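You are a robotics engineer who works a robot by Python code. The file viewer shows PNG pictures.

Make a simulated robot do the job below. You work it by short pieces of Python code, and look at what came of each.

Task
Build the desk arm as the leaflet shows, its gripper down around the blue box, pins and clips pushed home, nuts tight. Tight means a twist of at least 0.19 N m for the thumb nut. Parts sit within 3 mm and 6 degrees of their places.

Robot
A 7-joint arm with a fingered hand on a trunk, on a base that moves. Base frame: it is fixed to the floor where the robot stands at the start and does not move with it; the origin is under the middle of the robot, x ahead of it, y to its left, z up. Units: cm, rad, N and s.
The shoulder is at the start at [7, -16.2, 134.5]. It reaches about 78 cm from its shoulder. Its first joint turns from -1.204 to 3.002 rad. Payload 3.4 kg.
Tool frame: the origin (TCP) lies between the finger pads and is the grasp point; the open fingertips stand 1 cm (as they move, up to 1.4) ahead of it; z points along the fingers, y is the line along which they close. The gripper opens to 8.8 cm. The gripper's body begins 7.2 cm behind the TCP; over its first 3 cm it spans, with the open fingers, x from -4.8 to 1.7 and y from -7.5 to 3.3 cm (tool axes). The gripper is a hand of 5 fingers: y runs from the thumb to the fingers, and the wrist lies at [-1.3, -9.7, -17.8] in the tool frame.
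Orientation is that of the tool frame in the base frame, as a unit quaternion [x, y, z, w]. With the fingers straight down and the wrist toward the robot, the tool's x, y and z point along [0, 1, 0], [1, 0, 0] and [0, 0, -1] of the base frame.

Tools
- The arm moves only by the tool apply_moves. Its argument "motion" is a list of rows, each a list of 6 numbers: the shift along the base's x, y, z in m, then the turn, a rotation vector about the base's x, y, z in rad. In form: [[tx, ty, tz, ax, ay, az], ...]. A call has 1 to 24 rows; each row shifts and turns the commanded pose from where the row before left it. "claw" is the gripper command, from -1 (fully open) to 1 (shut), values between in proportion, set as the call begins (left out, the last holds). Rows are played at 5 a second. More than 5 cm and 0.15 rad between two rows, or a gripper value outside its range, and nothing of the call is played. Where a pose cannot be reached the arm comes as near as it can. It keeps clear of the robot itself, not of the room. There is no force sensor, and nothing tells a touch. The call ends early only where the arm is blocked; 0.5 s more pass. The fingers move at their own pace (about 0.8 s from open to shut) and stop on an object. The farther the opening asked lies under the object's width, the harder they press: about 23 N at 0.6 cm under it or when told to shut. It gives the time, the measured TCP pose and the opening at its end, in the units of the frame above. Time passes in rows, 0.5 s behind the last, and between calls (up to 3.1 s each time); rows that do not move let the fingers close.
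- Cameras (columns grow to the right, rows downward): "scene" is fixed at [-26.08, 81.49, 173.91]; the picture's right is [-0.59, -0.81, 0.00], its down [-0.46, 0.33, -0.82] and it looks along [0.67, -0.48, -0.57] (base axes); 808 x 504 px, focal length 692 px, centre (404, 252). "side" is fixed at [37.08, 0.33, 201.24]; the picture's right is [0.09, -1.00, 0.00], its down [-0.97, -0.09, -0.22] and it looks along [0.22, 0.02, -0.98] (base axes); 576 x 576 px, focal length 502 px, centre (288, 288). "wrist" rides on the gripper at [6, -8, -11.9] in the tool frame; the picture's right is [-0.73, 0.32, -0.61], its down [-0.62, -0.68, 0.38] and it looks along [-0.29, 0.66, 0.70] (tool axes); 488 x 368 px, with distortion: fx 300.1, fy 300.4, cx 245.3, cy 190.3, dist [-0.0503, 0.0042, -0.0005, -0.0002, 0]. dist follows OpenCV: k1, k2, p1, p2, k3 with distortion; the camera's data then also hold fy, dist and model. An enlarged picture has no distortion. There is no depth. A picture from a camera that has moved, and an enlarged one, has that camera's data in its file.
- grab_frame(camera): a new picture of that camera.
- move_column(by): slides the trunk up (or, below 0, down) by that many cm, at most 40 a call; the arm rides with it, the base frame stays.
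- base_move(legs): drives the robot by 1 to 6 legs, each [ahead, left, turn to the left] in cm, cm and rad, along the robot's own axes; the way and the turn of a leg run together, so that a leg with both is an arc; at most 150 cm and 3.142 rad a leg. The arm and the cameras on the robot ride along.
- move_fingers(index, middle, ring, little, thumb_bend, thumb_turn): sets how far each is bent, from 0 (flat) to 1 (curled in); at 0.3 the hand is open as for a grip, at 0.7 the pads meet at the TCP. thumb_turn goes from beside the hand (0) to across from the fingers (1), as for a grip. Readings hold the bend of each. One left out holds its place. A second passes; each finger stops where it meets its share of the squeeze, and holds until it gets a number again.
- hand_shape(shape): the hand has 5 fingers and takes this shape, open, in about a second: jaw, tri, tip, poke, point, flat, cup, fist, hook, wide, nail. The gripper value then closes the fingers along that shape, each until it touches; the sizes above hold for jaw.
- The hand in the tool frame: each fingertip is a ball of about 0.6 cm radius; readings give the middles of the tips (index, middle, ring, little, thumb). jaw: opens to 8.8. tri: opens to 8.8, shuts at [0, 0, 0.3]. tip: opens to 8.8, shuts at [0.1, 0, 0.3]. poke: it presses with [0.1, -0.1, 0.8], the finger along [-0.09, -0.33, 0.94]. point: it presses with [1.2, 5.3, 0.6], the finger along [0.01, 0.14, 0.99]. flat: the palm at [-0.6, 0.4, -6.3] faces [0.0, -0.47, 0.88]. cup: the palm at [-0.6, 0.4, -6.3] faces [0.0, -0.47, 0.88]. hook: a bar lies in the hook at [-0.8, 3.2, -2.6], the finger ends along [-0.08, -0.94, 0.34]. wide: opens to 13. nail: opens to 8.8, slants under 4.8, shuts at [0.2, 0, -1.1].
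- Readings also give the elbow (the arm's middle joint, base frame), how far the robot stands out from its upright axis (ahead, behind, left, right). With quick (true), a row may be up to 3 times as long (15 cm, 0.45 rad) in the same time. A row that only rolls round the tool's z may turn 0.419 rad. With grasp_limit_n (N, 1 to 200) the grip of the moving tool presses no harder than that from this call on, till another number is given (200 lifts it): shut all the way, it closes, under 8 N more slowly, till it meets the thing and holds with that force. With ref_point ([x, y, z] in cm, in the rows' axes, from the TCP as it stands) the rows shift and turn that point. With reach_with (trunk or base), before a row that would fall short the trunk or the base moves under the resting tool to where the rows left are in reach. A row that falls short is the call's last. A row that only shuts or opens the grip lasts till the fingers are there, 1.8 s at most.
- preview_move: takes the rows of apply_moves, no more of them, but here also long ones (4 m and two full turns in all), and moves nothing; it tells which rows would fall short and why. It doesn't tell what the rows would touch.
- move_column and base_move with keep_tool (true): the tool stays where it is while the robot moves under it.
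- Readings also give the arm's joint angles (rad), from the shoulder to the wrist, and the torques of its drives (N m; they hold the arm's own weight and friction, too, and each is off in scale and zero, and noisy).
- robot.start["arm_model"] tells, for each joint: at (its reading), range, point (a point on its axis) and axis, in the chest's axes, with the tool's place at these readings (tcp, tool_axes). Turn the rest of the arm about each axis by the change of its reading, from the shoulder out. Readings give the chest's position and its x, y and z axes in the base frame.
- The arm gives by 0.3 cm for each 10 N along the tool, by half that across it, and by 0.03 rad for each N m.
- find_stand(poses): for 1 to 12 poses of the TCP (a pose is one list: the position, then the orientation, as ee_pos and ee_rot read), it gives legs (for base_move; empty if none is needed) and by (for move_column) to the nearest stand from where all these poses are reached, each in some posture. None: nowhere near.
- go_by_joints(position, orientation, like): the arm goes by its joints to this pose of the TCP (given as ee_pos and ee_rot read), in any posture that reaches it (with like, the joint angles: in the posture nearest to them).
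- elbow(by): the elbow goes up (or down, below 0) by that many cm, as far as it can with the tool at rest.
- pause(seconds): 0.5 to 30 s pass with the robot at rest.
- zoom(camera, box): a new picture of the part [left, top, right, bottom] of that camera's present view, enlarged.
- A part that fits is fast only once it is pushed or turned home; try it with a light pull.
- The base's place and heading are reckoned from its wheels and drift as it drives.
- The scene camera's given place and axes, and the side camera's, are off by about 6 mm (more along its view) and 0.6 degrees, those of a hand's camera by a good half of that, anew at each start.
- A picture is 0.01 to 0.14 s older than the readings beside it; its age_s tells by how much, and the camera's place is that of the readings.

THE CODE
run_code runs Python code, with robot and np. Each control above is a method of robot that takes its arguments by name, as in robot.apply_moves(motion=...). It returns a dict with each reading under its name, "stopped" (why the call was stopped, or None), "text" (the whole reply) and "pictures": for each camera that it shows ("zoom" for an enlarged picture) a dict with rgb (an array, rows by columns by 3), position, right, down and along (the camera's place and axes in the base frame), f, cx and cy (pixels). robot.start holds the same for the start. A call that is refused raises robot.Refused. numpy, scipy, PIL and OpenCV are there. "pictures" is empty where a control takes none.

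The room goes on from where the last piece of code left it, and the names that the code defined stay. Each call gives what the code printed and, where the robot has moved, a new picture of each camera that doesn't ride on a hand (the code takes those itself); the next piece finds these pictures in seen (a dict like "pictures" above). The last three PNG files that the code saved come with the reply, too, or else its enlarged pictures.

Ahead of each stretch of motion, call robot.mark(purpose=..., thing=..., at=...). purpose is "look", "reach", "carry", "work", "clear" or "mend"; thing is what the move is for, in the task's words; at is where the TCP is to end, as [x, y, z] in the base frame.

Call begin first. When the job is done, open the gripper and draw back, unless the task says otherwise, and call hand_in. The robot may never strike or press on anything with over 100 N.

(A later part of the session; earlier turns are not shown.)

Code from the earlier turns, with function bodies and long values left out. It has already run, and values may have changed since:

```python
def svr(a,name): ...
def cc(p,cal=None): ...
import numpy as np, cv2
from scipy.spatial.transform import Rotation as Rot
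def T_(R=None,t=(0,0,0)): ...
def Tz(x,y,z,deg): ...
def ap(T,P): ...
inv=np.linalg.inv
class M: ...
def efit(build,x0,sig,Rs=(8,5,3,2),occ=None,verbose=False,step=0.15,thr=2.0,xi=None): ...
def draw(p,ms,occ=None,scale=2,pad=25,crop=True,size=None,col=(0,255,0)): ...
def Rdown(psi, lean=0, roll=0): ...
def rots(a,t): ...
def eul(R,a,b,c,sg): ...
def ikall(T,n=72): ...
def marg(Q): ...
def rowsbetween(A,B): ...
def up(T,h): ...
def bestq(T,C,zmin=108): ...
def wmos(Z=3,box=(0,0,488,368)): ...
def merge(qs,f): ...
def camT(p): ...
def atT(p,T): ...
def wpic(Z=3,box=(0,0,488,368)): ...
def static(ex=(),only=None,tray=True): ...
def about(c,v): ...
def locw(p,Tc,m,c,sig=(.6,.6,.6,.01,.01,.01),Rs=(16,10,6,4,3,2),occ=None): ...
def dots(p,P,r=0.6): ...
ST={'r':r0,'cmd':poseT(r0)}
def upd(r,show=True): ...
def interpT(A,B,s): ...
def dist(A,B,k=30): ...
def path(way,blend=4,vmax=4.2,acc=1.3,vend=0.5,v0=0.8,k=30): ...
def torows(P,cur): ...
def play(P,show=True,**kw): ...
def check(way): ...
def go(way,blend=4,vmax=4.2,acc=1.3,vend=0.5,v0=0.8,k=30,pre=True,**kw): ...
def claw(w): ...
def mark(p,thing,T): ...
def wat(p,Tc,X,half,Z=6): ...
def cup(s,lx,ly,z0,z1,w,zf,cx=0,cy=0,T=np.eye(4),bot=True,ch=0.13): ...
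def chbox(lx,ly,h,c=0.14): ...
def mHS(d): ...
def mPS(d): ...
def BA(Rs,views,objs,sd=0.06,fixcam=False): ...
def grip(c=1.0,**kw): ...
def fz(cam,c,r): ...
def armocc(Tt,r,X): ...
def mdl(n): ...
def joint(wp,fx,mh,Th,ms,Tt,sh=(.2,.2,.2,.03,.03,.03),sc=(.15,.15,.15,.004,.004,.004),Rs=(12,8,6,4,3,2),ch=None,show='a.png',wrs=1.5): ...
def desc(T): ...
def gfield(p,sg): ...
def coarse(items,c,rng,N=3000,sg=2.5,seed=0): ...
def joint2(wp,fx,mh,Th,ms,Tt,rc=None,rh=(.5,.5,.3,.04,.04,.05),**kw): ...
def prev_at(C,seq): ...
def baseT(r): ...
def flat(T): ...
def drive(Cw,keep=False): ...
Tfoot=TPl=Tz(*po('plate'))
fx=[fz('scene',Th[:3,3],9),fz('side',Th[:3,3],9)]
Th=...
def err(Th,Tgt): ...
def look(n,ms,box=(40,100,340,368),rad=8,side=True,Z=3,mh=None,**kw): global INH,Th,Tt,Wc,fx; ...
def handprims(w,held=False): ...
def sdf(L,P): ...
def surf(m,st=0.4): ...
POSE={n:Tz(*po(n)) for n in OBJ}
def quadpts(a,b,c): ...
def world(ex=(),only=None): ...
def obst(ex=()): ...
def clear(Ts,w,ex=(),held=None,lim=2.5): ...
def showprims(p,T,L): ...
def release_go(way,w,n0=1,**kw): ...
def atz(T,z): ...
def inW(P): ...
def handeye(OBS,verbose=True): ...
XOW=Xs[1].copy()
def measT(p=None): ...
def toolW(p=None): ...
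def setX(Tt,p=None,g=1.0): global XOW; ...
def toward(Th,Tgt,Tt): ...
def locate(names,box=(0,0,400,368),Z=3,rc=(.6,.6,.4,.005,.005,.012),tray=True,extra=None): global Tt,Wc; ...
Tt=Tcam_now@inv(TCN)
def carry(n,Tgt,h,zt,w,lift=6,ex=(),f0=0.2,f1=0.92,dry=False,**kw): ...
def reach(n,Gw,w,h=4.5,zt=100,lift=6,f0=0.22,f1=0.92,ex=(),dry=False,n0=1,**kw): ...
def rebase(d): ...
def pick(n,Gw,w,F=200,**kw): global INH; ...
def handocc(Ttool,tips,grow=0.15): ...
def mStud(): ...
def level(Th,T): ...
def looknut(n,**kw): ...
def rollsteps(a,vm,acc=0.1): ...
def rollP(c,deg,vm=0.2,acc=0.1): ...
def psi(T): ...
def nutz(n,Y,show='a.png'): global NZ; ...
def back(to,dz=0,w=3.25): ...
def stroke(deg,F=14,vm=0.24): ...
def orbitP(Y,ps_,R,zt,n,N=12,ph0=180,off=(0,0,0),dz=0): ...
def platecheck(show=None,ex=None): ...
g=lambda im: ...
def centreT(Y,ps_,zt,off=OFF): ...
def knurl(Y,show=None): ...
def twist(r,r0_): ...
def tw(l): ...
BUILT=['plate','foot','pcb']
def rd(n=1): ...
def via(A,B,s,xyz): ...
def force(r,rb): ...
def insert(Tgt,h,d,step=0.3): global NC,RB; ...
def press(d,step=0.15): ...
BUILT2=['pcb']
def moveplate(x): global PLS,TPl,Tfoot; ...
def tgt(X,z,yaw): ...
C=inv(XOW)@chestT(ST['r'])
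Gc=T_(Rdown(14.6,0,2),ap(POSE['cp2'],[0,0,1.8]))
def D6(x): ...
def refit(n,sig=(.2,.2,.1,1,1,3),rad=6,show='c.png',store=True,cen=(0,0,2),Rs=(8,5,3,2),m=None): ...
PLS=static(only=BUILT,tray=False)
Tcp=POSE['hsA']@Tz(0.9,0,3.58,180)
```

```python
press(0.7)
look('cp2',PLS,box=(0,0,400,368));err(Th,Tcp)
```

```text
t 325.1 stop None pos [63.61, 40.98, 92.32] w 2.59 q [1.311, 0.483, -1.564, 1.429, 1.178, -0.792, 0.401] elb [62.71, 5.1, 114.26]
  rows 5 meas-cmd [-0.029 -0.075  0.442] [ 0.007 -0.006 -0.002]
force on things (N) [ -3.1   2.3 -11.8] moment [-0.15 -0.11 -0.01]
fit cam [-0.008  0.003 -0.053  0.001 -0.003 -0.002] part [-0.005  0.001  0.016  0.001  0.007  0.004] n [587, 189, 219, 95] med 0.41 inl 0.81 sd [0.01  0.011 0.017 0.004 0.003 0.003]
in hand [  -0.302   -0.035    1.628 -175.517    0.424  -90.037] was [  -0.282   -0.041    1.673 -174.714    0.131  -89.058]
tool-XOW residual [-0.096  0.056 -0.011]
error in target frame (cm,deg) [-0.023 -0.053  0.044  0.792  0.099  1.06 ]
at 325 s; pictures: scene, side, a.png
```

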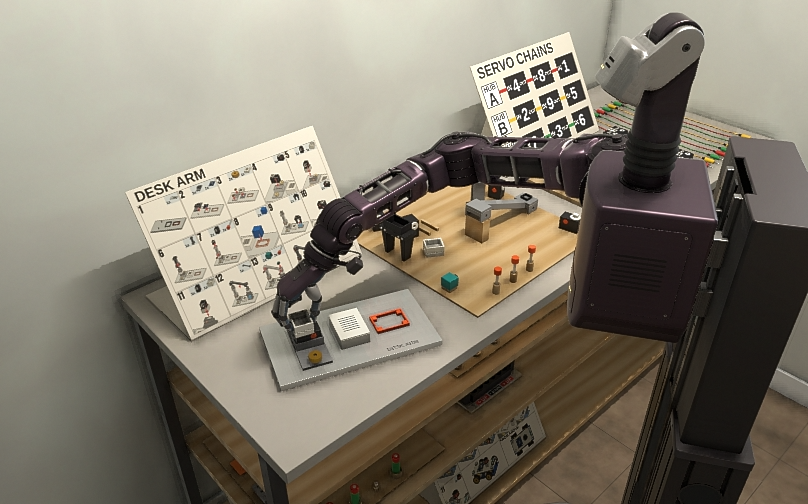

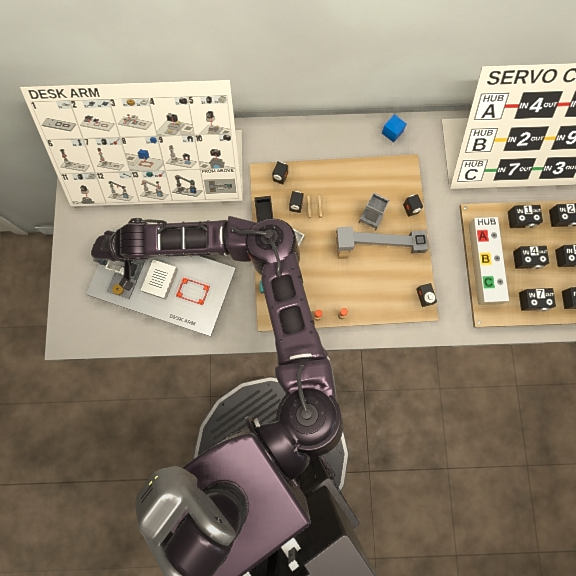

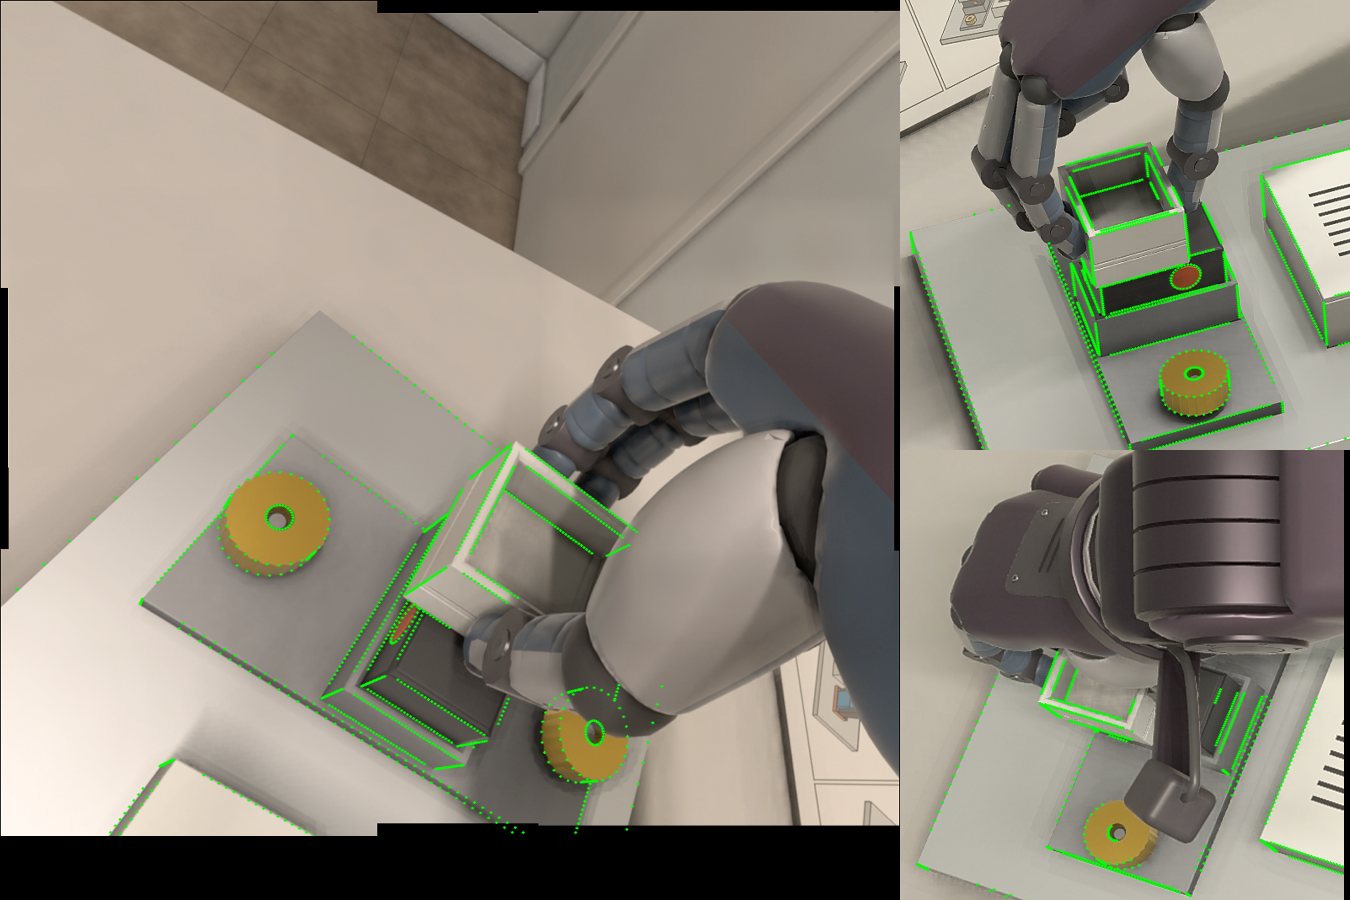

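```python
press(-0.4,0.3)
look('cp2',static(only=[b for b in BUILT if b!='hsA'],tray=False),box=(0,0,400,368));err(Th,Tcp)
T0=POSE['hsA'];o=M().add(armocc(Tt,ST['r'],XOW)).add(world(only=['foot'])).add(mdl('cp2'),Th)
ps=[cc(p) for p in fx]
b=lambda x:[(p,mdl('hsA').moved(T0@D6(x)),o) for p in ps]
for z0 in (0,0.3):
    x,i=efit(b,[0,0,z0,0,0,0],[.05,.05,.3,1,1,1],Rs=(5,3,2));print(x,i)
svr(np.hstack([draw(p,mm,occ=oo,crop=False,size=700) for p,mm,oo in b(np.zeros(6))]),'b.png')
```

```text
t 326.3 stop None pos [63.55, 41.05, 92.73] w 2.59 q [1.346, 0.49, -1.592, 1.447, 1.203, -0.792, 0.417] elb [63.21, 4.91, 114.85]
  rows 4 meas-cmd [-0.089 -0.005 -0.248] [ 0.002 -0.001 -0.002]
force on things (N) [-0.8 -0.8  1.8] moment [-0.04 -0.02  0.02]
fit cam [ 0.001 -0.017 -0.036  0.004 -0.003 -0.   ] part [ 0.018  0.006 -0.012  0.     0.002  0.001] n [533, 190, 222, 78] med 0.38 inl 0.84 sd [0.01  0.012 0.018 0.004 0.003 0.003]
in hand [  -0.311   -0.027    1.715 -174.562    0.132  -90.322] was [  -0.302   -0.035    1.628 -175.517    0.424  -90.037]
tool-XOW residual [-0.05   0.062 -0.052]
error in target frame (cm,deg) [-0.019 -0.086  0.428  1.678  0.092  1.353]
[-0.008  0.004  0.037 -0.257 -0.115 -0.282] {'sd': array([0.029, 0.048, 0.082, 0.932, 0.693, 0.596]), 'n': [69, 4], 'med': 0.4532623610276587, 'inl': 0.6027397260273972}
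[-0.001  0.008  0.307 -0.187  0.007  0.135] {'sd': array([0.026, 0.042, 0.043, 0.677, 0.517, 0.425]), 'n': [90, 9], 'med': 0.11483535808613907, 'inl': 0.9797979797979798}
at 326 s; pictures: scene, side, a.png, b.png
```

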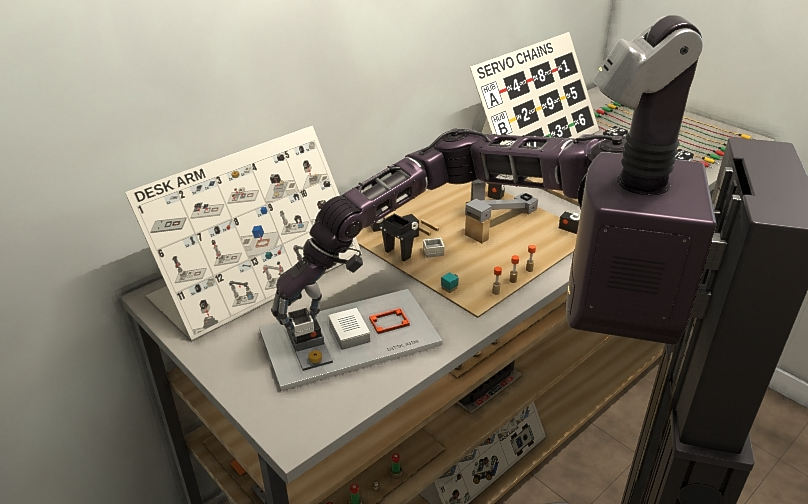

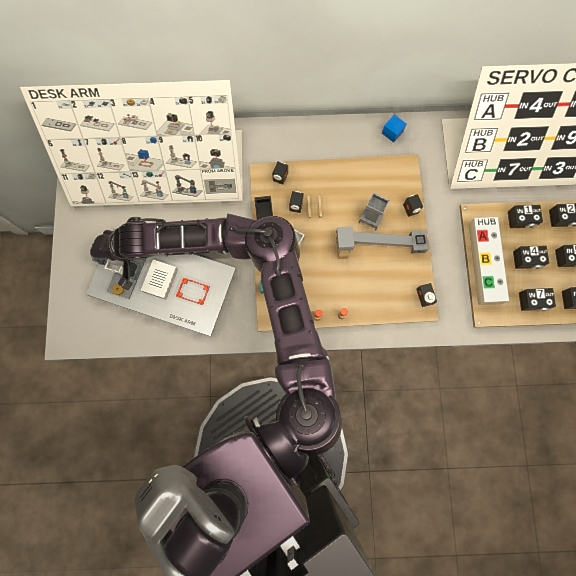

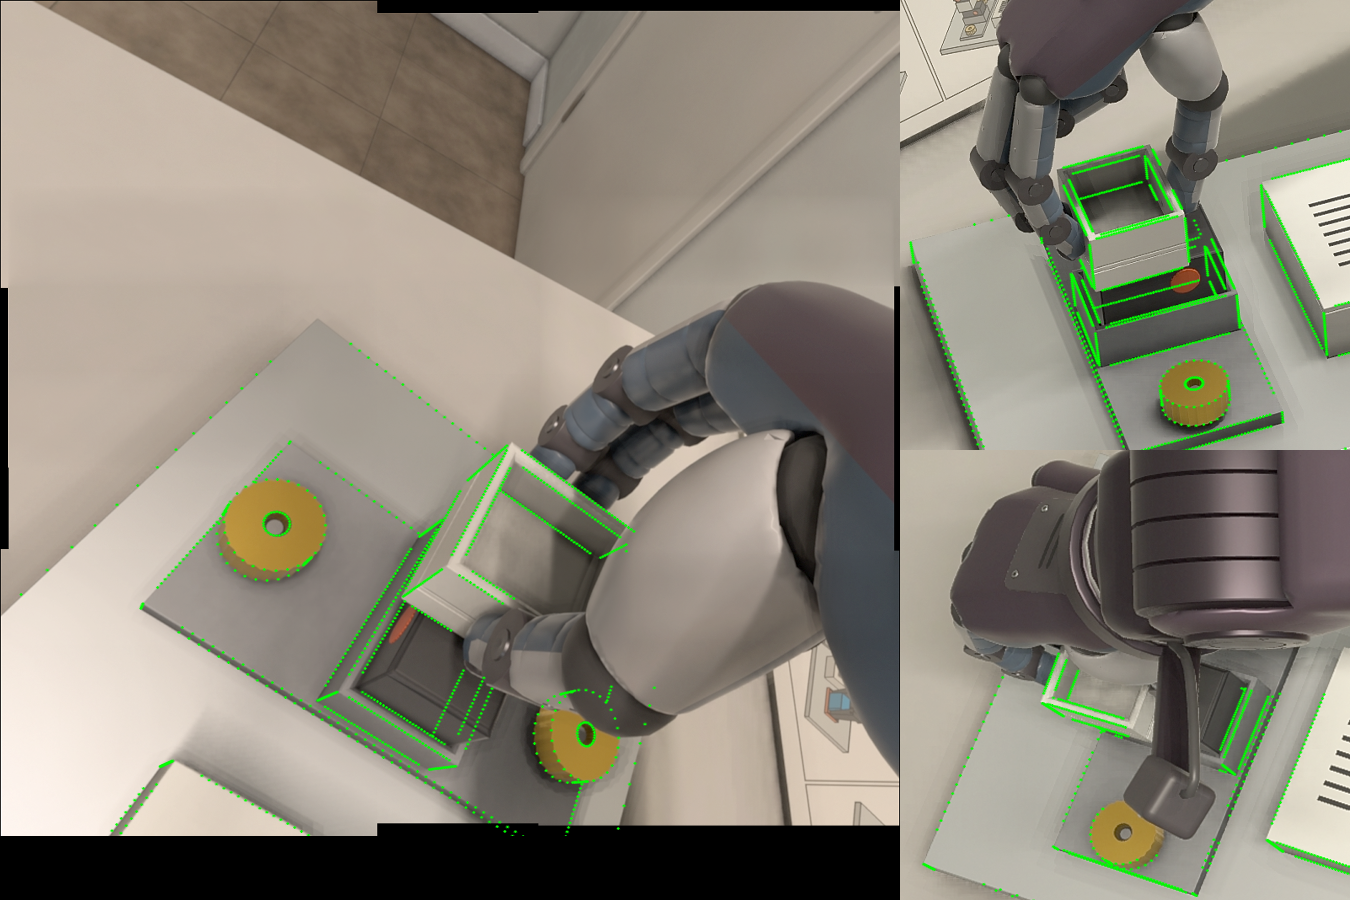

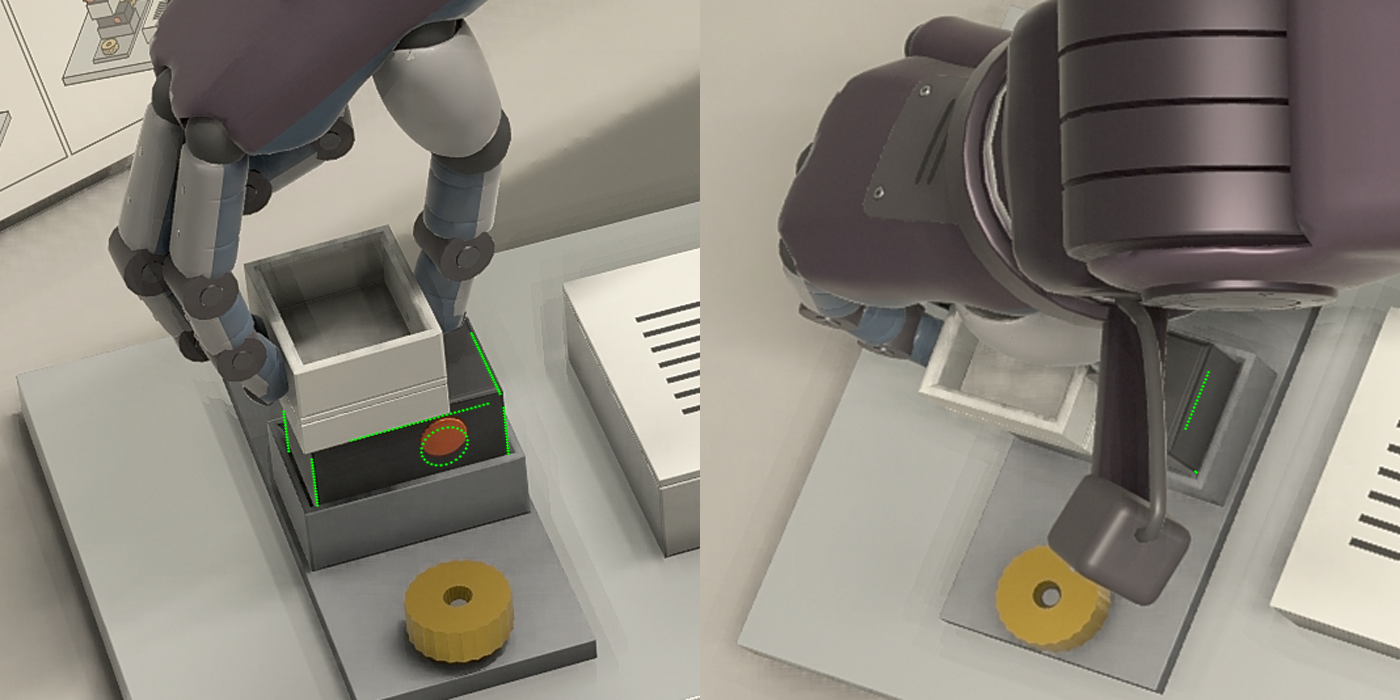

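```python
press(1.1,0.25)
look('cp2',PLS,box=(0,0,400,368));err(Th,Tcp)
```

```text
t 327.8 stop None pos [63.72, 40.94, 92.29] w 2.57 q [1.33, 0.485, -1.59, 1.428, 1.194, -0.775, 0.405] elb [62.91, 5.14, 114.41]
  rows 6 meas-cmd [ 0.081 -0.115  0.812] [ 0.011 -0.008 -0.002]
force on things (N) [ -1.7   2.4 -16.2] moment [-0.14 -0.06 -0.03]
fit cam [-0.006 -0.008 -0.021  0.003 -0.003 -0.001] part [ 0.017  0.021 -0.013  0.006  0.004  0.005] n [587, 188, 219, 95] med 0.40 inl 0.82 sd [0.01  0.011 0.017 0.004 0.003 0.003]
in hand [  -0.293   -0.052    1.588 -175.845    0.745  -90.547] was [  -0.311   -0.027    1.715 -174.562    0.132  -90.322]
tool-XOW residual [-0.091  0.064 -0.069]
error in target frame (cm,deg) [-0.031 -0.025  0.039  0.53   0.074  1.639]
at 328 s; pictures: scene, side, a.png
```

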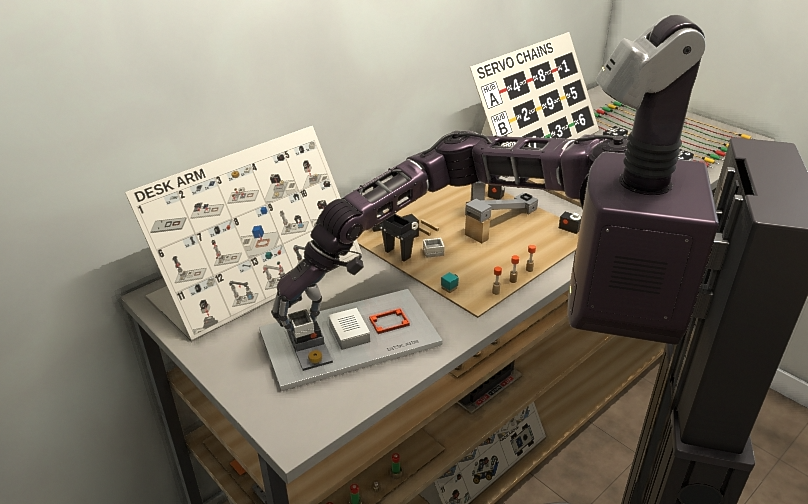

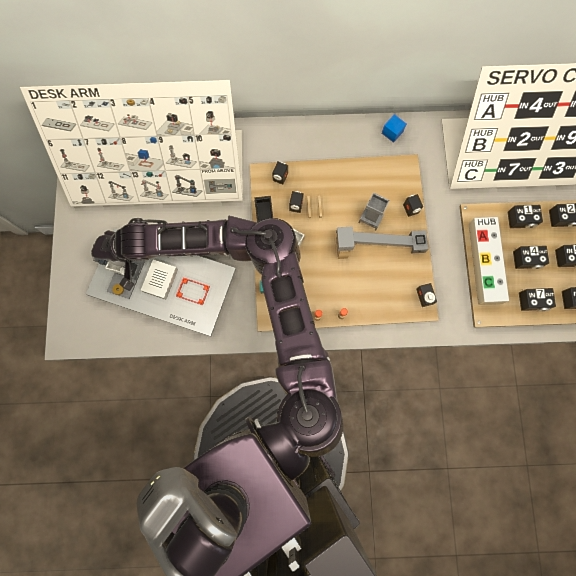

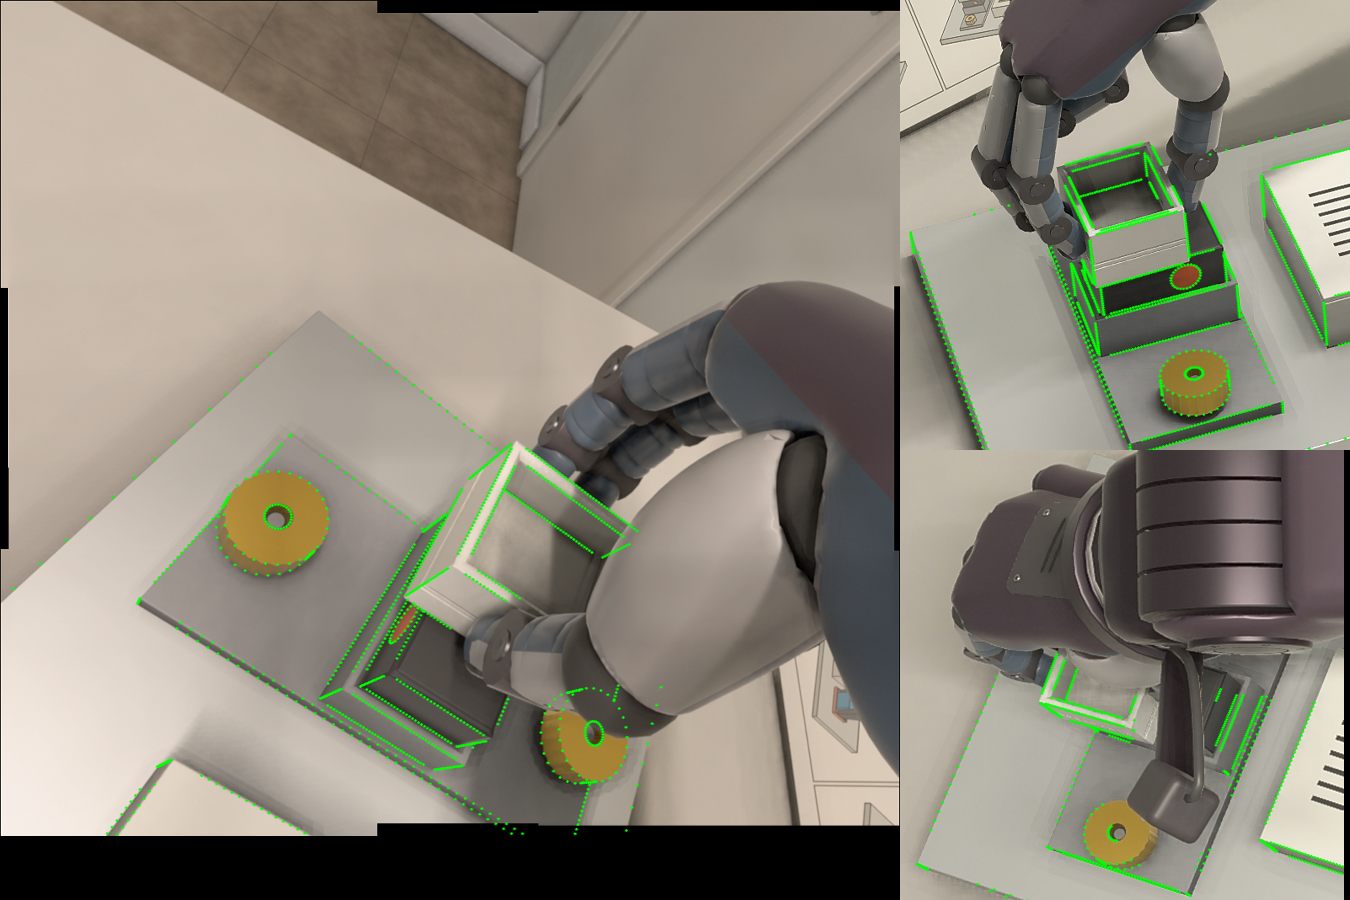

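```python
c=up(NC,-0.15);ctr=ap(XOW,Th[:3,3]);Rz=T_(None,ctr)@Tz(0,0,0,-1.8)@T_(None,-ctr)
r=play([interpT(ST['cmd'],Rz@c,s) for s in (.4,.8,1)]);force(r,RB)
look('cp2',PLS,box=(0,0,400,368));err(Th,Tcp);print(desc(inv(TPl)@Th))
POSE['cp2']=Th.copy();BUILT.append('cp2');PLS=static(only=BUILT,tray=False)
Tps=POSE['cp2']@Tz(0,0,1.07,0)
for n,ps in (('ps2',72.9),('ps3',83.6),('ps1',-65.2),('ps1',114.8)):
  for lean,roll in ((0,0),(0,-10),(10,0),(10,-10)):
    G=T_(Rdown(ps,lean,roll),ap(POSE[n],[0,0,3.8]))
    Pc=Tps@inv(POSE[n])@G
    if abs(psi(Pc)-76)>30: Pc=Tps@Tz(0,0,0,180)@inv(POSE[n])@G
    print(n,ps,lean,roll,round(psi(Pc)),round(bestq(G,C)[0],2),round(bestq(Pc,C)[0],2),end=' ');clear([up(G,h) for h in np.arange(0,9,.5)],4.4,[n])
```

```text
t 328.7 stop None pos [63.68, 40.88, 92.29] w 2.57 q [1.332, 0.489, -1.587, 1.447, 1.171, -0.792, 0.456] elb [63.05, 5.17, 114.35]
  rows 3 meas-cmd [ 0.039 -0.181 -0.138] [0.005 0.    0.004]
force on things (N) [-0.7  0.4 -1.8] moment [-0.03 -0.02 -0.12]
fit cam [-0.017  0.008 -0.047  0.001 -0.005 -0.001] part [ 0.002 -0.008  0.015  0.001  0.005  0.003] n [580, 193, 221, 88] med 0.40 inl 0.80 sd [0.01  0.011 0.018 0.004 0.003 0.003]
in hand [  -0.252   -0.042    1.683 -175.533    0.258  -91.085] was [  -0.293   -0.052    1.588 -175.845    0.745  -90.547]
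tool-XOW residual [-0.028  0.139 -0.032]
error in target frame (cm,deg) [-0.012 -0.048  0.048  0.494  0.071  0.64 ]
[-8.98  -0.057  4.234  0.487  0.052  0.997]
Traceback (most recent call last):
  File "code108", line 5, in <module>
    Tps=POSE['cp2']@Tz(0,0,1.07,0)
                    ~~^^^^^^^^^^^^
TypeError: 'numpy.ndarray' object is not callable
at 329 s; pictures: scene, side, a.png
```

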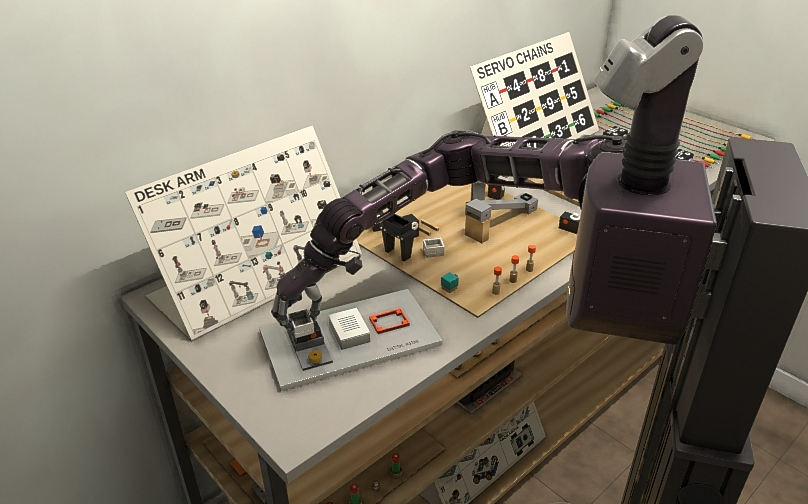

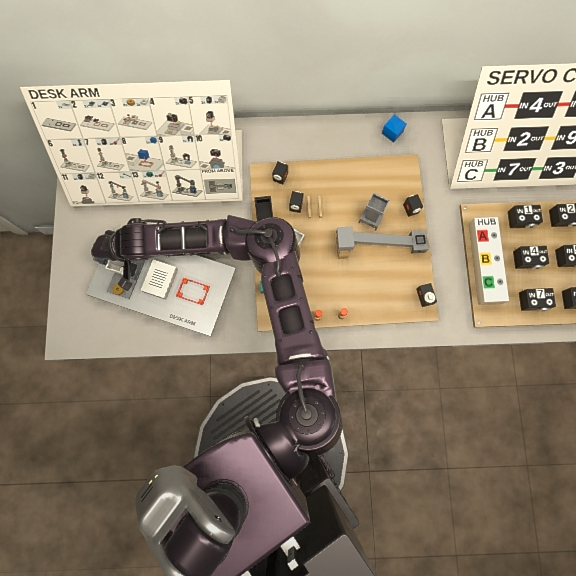

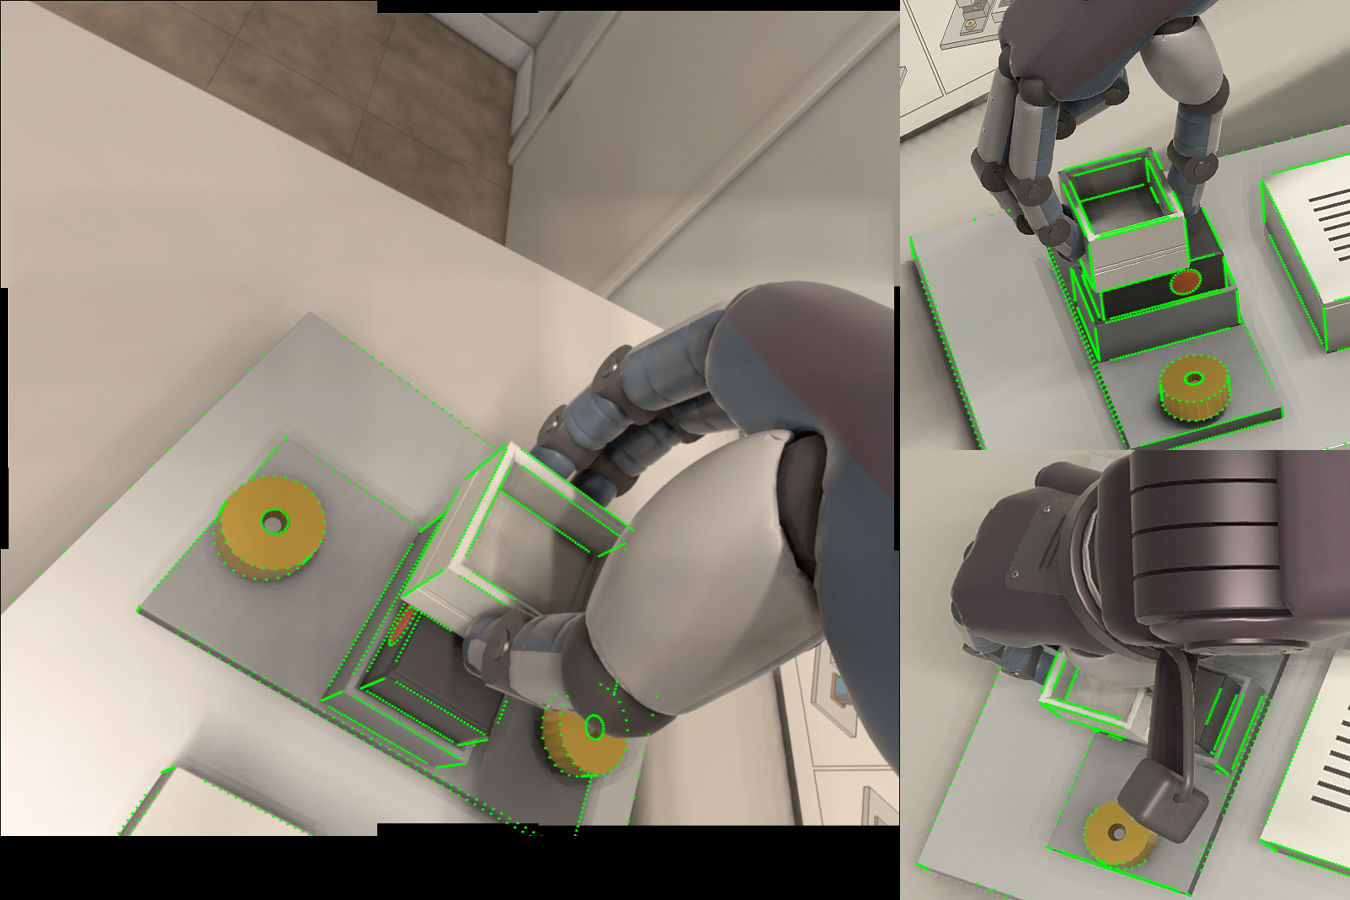

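```python
src=open('lib.py').read();l=[x for x in src.split('\n') if x.startswith('def Rz') or x.startswith('Rz')];print(l)
exec(l[0])
print(Tz(1,2,3,30))
FUNCS=[k for k,v in globals().items() if callable(v) and not k.startswith('_')];print(FUNCS)
SAFE={k:globals()[k] for k in FUNCS}
Tps=POSE['cp2']@Tz(0,0,1.07,0)
for n,ps in (('ps2',72.9),('ps3',83.6),('ps1',-65.2),('ps1',114.8)):
  for lean,roll in ((0,0),(0,-10),(10,0),(10,-10)):
    G=T_(Rdown(ps,lean,roll),ap(POSE[n],[0,0,3.8]))
    Pc=Tps@inv(POSE[n])@G
    if abs(psi(Pc)-76)>30: Pc=Tps@Tz(0,0,0,180)@inv(POSE[n])@G
    print(n,ps,lean,roll,round(psi(Pc)),round(bestq(G,C)[0],2),round(bestq(Pc,C)[0],2),end=' ');clear([up(G,h) for h in np.arange(0,9,.5)],4.4,[n])
```

```text
["def Rz(deg): return Rot.from_euler('z',deg,degrees=True).as_matrix()"]
[[ 0.866 -0.5    0.     1.   ]
 [ 0.5    0.866  0.     2.   ]
 [ 0.     0.     1.     3.   ]
 [ 0.     0.     0.     1.   ]]
['sv', 'zm', 'zraw', 'sc', 'back', 'grid', 'svr', 'mosaic', 'Rot', 'least_squares', 'ray', 'proj', 'tri', 'onz', 'mos', 'add', 'cc', 'pts', 'map_coordinates', 'gaussian_filter', 'Rz', 'T_', 'Tz', 'ap', 'inv', 'dT', 'M', 'gimg', 'search', 'efit', 'draw', 'mPlate', 'mFoot', 'mBox', 'mTray', 'mCp', 'fitobj', 'crop', 'mHS', 'mPS', 'fork', 'mCol', 'mFA', 'mGr', 'mCam', 'mPin', 'mPinH', 'mNut', 'mPCB', 'zc', 'quad', 'world', 'fk', 'ik', 'Rdown', 'poseT', 'chestT', 'po', 'pl', 'P_', 'edge', 'stand', 'best', 'rots', 'ang1', 'eul', 'ikall', 'marg', 'bestq', 'rowsbetween', 'up', 'prev_at', 'wmos', 'merge', 'camT', 'atT', 'wpic', 'static', 'about', 'locw', 'dots', 'upd', 'Slerp', 'interpT', 'dist', 'path', 'torows', 'play', 'check', 'go', 'claw', 'mark', 'handocc', 'wat', 'b', 'cup', 'chbox', 'BA', 'grip', 'fz', 'armocc', 'mdl', 'toolW', 'joint', 'desc', 'gfield',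 'coarse', 'joint2', 'baseT', 'flat', 'drive', 'setX', 'toward', 'err', 'look', 'handprims', 'sdf', 'surf', 'quadpts', 'obst', 'clear', 'showprims', 'release_go', 'atz', 'inW', 'locate', 'handeye', 'measT', 'carry', 'reach', 'rebase', 'pick', 'mStud', 'level', 'looknut', 'rollsteps', 'rollP', 'psi', 'nutz', 'stroke', 'orbitP', 'platecheck', 'g', 'centreT', 'knurl', 'twist', 'tw', 'moveplate', 'rd', 'via', 'force', 'insert', 'press', 'tgt', 'D6', 'refit']
ps2 72.9 0 0 78 0.49 0.69 clearance {} of 18
ps2 72.9 0 -10 78 0.71 0.62 clearance {} of 18
ps2 72.9 10 0 78 0.53 0.78 clearance {} of 18
ps2 72.9 10 -10 78 0.85 0.65 clearance {} of 18
ps3 83.6 0 0 78 0.6 0.69 clearance {'gr': (1.78, 2)} of 18
ps3 83.6 0 -10 78 0.73 0.62 clearance {'gr': (1.64, 0)} of 18
ps3 83.6 10 0 78 0.58 0.78 clearance {'gr': (2.05, 3)} of 18
ps3 83.6 10 -10 78 0.82 0.65 clearance {'gr': (1.96, 1)} of 18
ps1 -65.2 0 0 78 0.28 0.69 clearance {'col': (2.07, 0)} of 18
ps1 -65.2 0 -10 78 0.21 0.62 clearance {'col': (2.03, 0)} of 18
ps1 -65.2 10 0 78 0.2 0.78 clearance {'col': (0.44, 0)} of 18
ps1 -65.2 10 -10 78 0.14 0.65 clearance {'col': (0.47, 0)} of 18
ps1 114.8 0 0 78 -1 0.69 clearance {} of 18
ps1 114.8 0 -10 78 -1 0.62 clearance {} of 18
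ps1 114.8 10 0 78 -1 0.78 clearance {} of 18
ps1 114.8 10 -10 78 -1 0.65 clearance {} of 18
at 329 s; pictures: none, as the robot has not moved
```

```python
print(list(obst(()).keys()))
Gp=T_(Rdown(72.9,0,-4),ap(POSE['ps2'],[0,0,3.85]))
reach('ps2',Gp,4.6,h=3.5,zt=100.5,lift=4,dry=True)
```

```text
['leaf', 'leaf2', 'block', 'plate', 'foot', 'box', 'cover', 'cp1', 'hsA', 'hsB', 'ps1', 'ps2', 'ps3', 'cp2', 'col', 'fa', 'gr', 'cam', 'pcb', 'nut0', 'nut1', 'pin0', 'pin1', 'pin2']
clearance {'hsA': (1.9, 0), 'cp2': (0.36, 0), 'ps2': (2.2, 14)} of 15
preview: every row is in reach
at 329 s; pictures: scene, side
```

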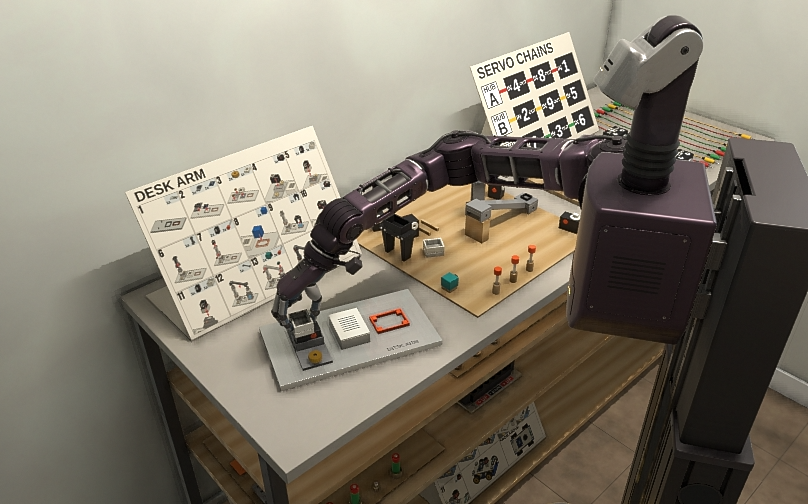

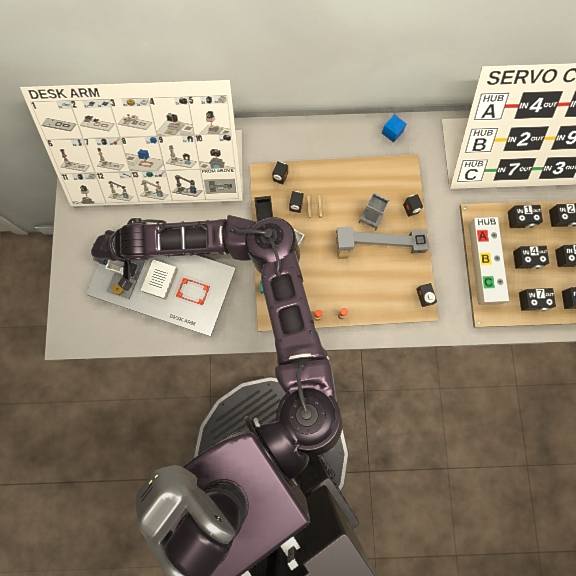

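```python
reach('ps2',Gp,5.0,h=3.5,zt=100.5,lift=4,n0=2)
locate(['ps2','gr','ps3'])
refit('hsA',sig=(.2,.2,.05,.5,.5,3),show='b.png');refit('cp2',sig=(.2,.2,.1,1,1,3));PLS=static(only=BUILT,tray=False)
```

```text
clearance {'hsA': (1.89, 0), 'cp2': (0.56, 0), 'ps2': (2.32, 14)} of 15
preview: every row is in reach
t 333.1 stop None pos [90.38, 6.12, 92.54] w 4.96 q [1.189, 1.035, -1.309, 0.833, 1.986, -0.932, -1.037] elb [63.29, -11.97, 115.83]
  rows 17 meas-cmd [ 0.079 -0.295 -0.393] [ 0.002 -0.001  0.002]
fit cam [-0.005  0.006 -0.025  0.002 -0.004  0.001] part [0. 0. 0. 0. 0. 0.] n [633] med 0.50 inl 0.81 sd [0. 0. 0. 0. 0. 0.]
tool [ 90.453   6.745  92.697 179.642   4.182 162.913] resid [-0.044  0.048 -0.025  0.194 -0.299 -0.015]
hsA shift [-0.005  0.067  0.004 -0.064  0.177 -0.223] sd [0.022 0.025 0.021 0.418 0.405 0.421] [86, 83] 0.95 in plate [  -8.061   -0.07     0.611   -0.058    0.196 -179.866]
cp2 shift [ 0.018  0.003  0.007 -0.157  0.162 -0.127] sd [0.009 0.009 0.009 0.221 0.232 0.172] [317, 324] 0.94 in plate [-8.962 -0.053  4.242  0.331  0.216  0.872]
at 333 s; pictures: scene, side, a.png, b.png, c.png
```

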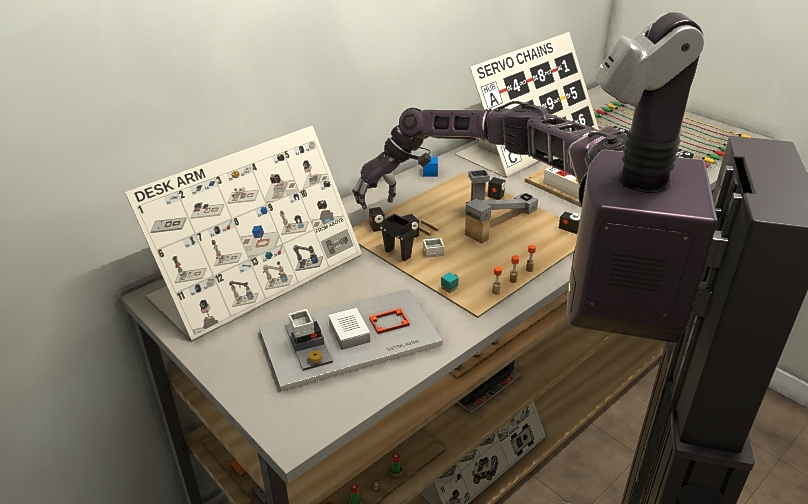

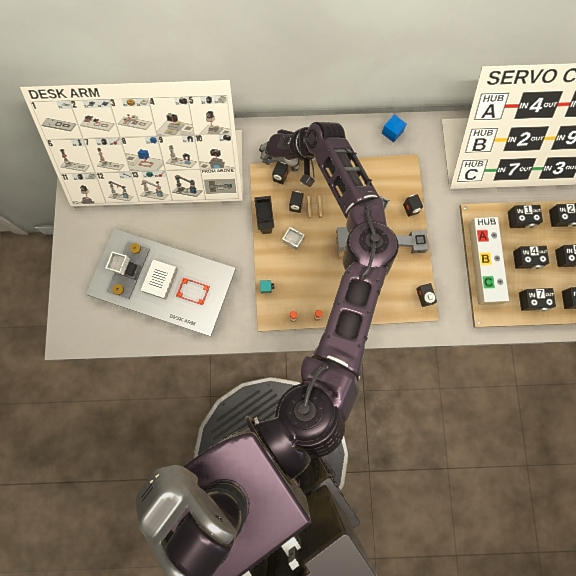

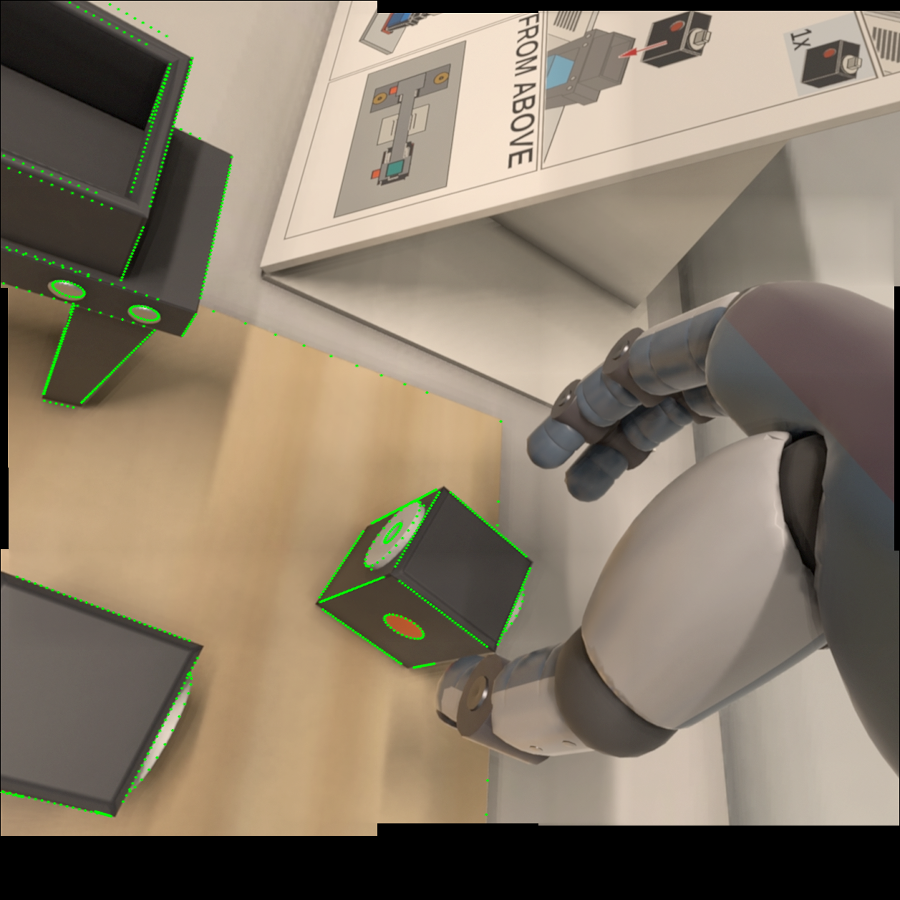

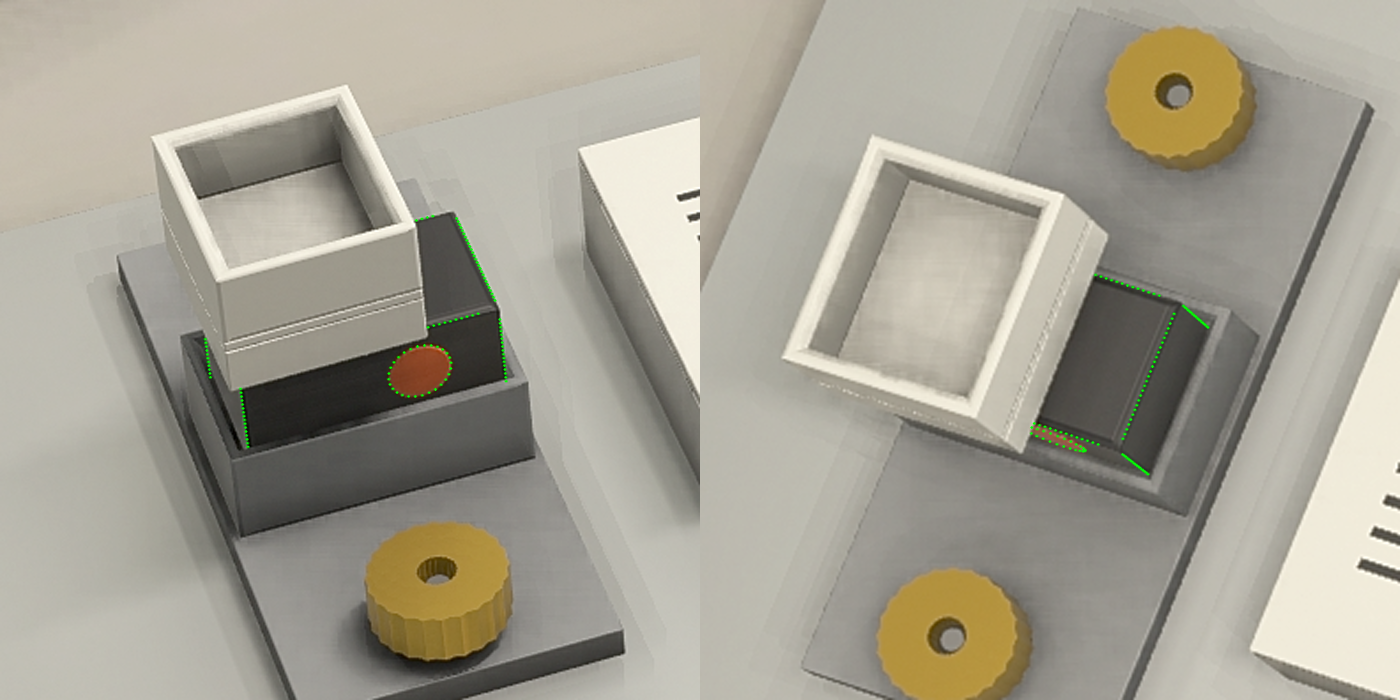

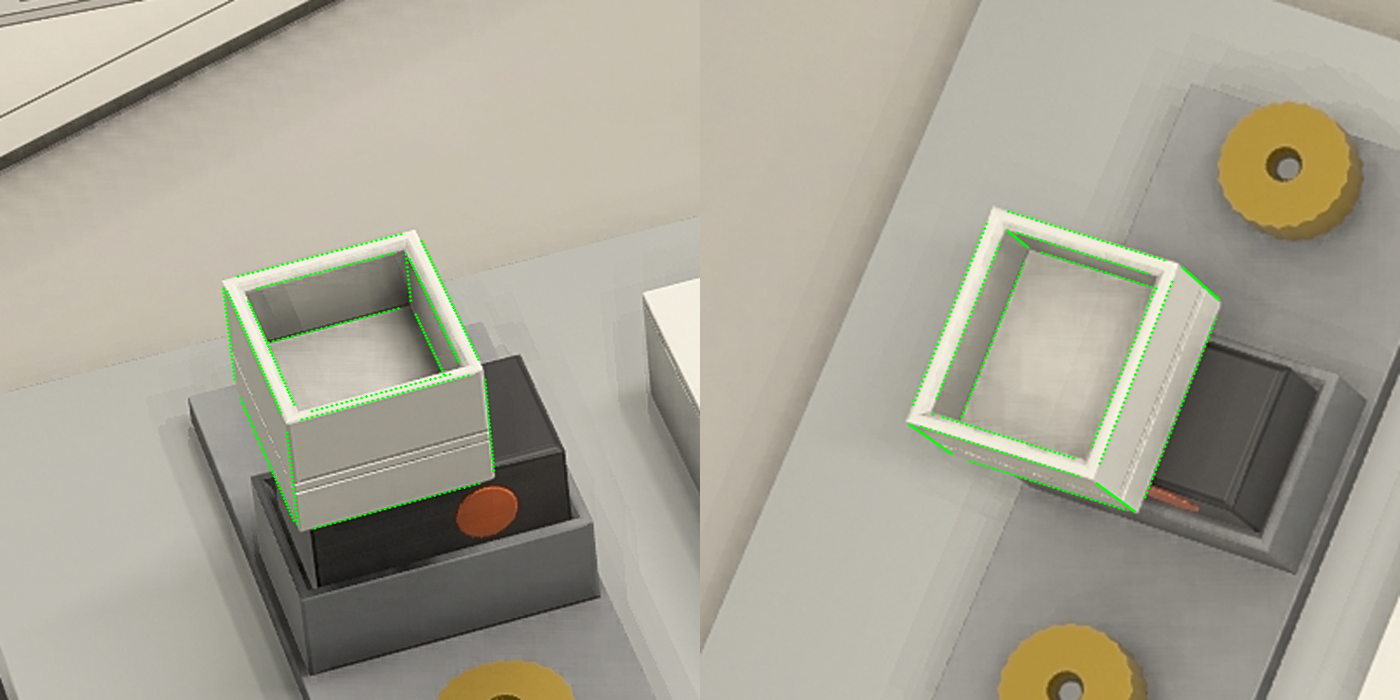

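```python
Tps=POSE['cp2']@Tz(0,0,1.07,0)
pick('ps2',Gp,4.4)
look('ps2',static(only=['gr','ps3']),box=(0,0,400,368))
carry('ps2',Tps,2.6,103,2.8,lift=7,dry=True)
```

```text
preview: every row is in reach
t 334.2 stop None pos [90.17, 6.41, 89.58] w 4.23 q [1.126, 0.986, -1.285, 0.764, 2.005, -0.904, -1.093] elb [62.96, -10.59, 114.11]
  rows 3 meas-cmd [-0.02  -0.242 -0.235] [-0.     0.003  0.002]
t 335.7 stop None pos [90.18, 6.4, 89.6] w 2.02 q [1.126, 0.988, -1.286, 0.764, 2.005, -0.904, -1.093] elb [62.96, -10.59, 114.11]
  tips [[0.72, 1.69, 0.34], [-0.69, 1.69, 0.33], [-2.1, -0.58, -4.99], [-2.99, -0.71, -5.49], [-0.05, -1.76, 0.12]]
fit cam [-0.009 -0.024  0.044  0.002 -0.    -0.001] part [ 0.043  0.021 -0.053  0.002 -0.005 -0.006] n [318, 214, 185, 186] med 0.47 inl 0.76 sd [0.011 0.013 0.017 0.003 0.003 0.003]
in hand [  0.088  -0.004   4.065 176.521   0.181 -89.253] was [  0.269   0.      3.841 176.     -0.    -90.003]
tool-XOW residual [-0.007 -0.07   0.056]
clearance {'cp2': (1.25, 15)} of 16
preview: every row is in reach
at 336 s; pictures: scene, side, a.png
```

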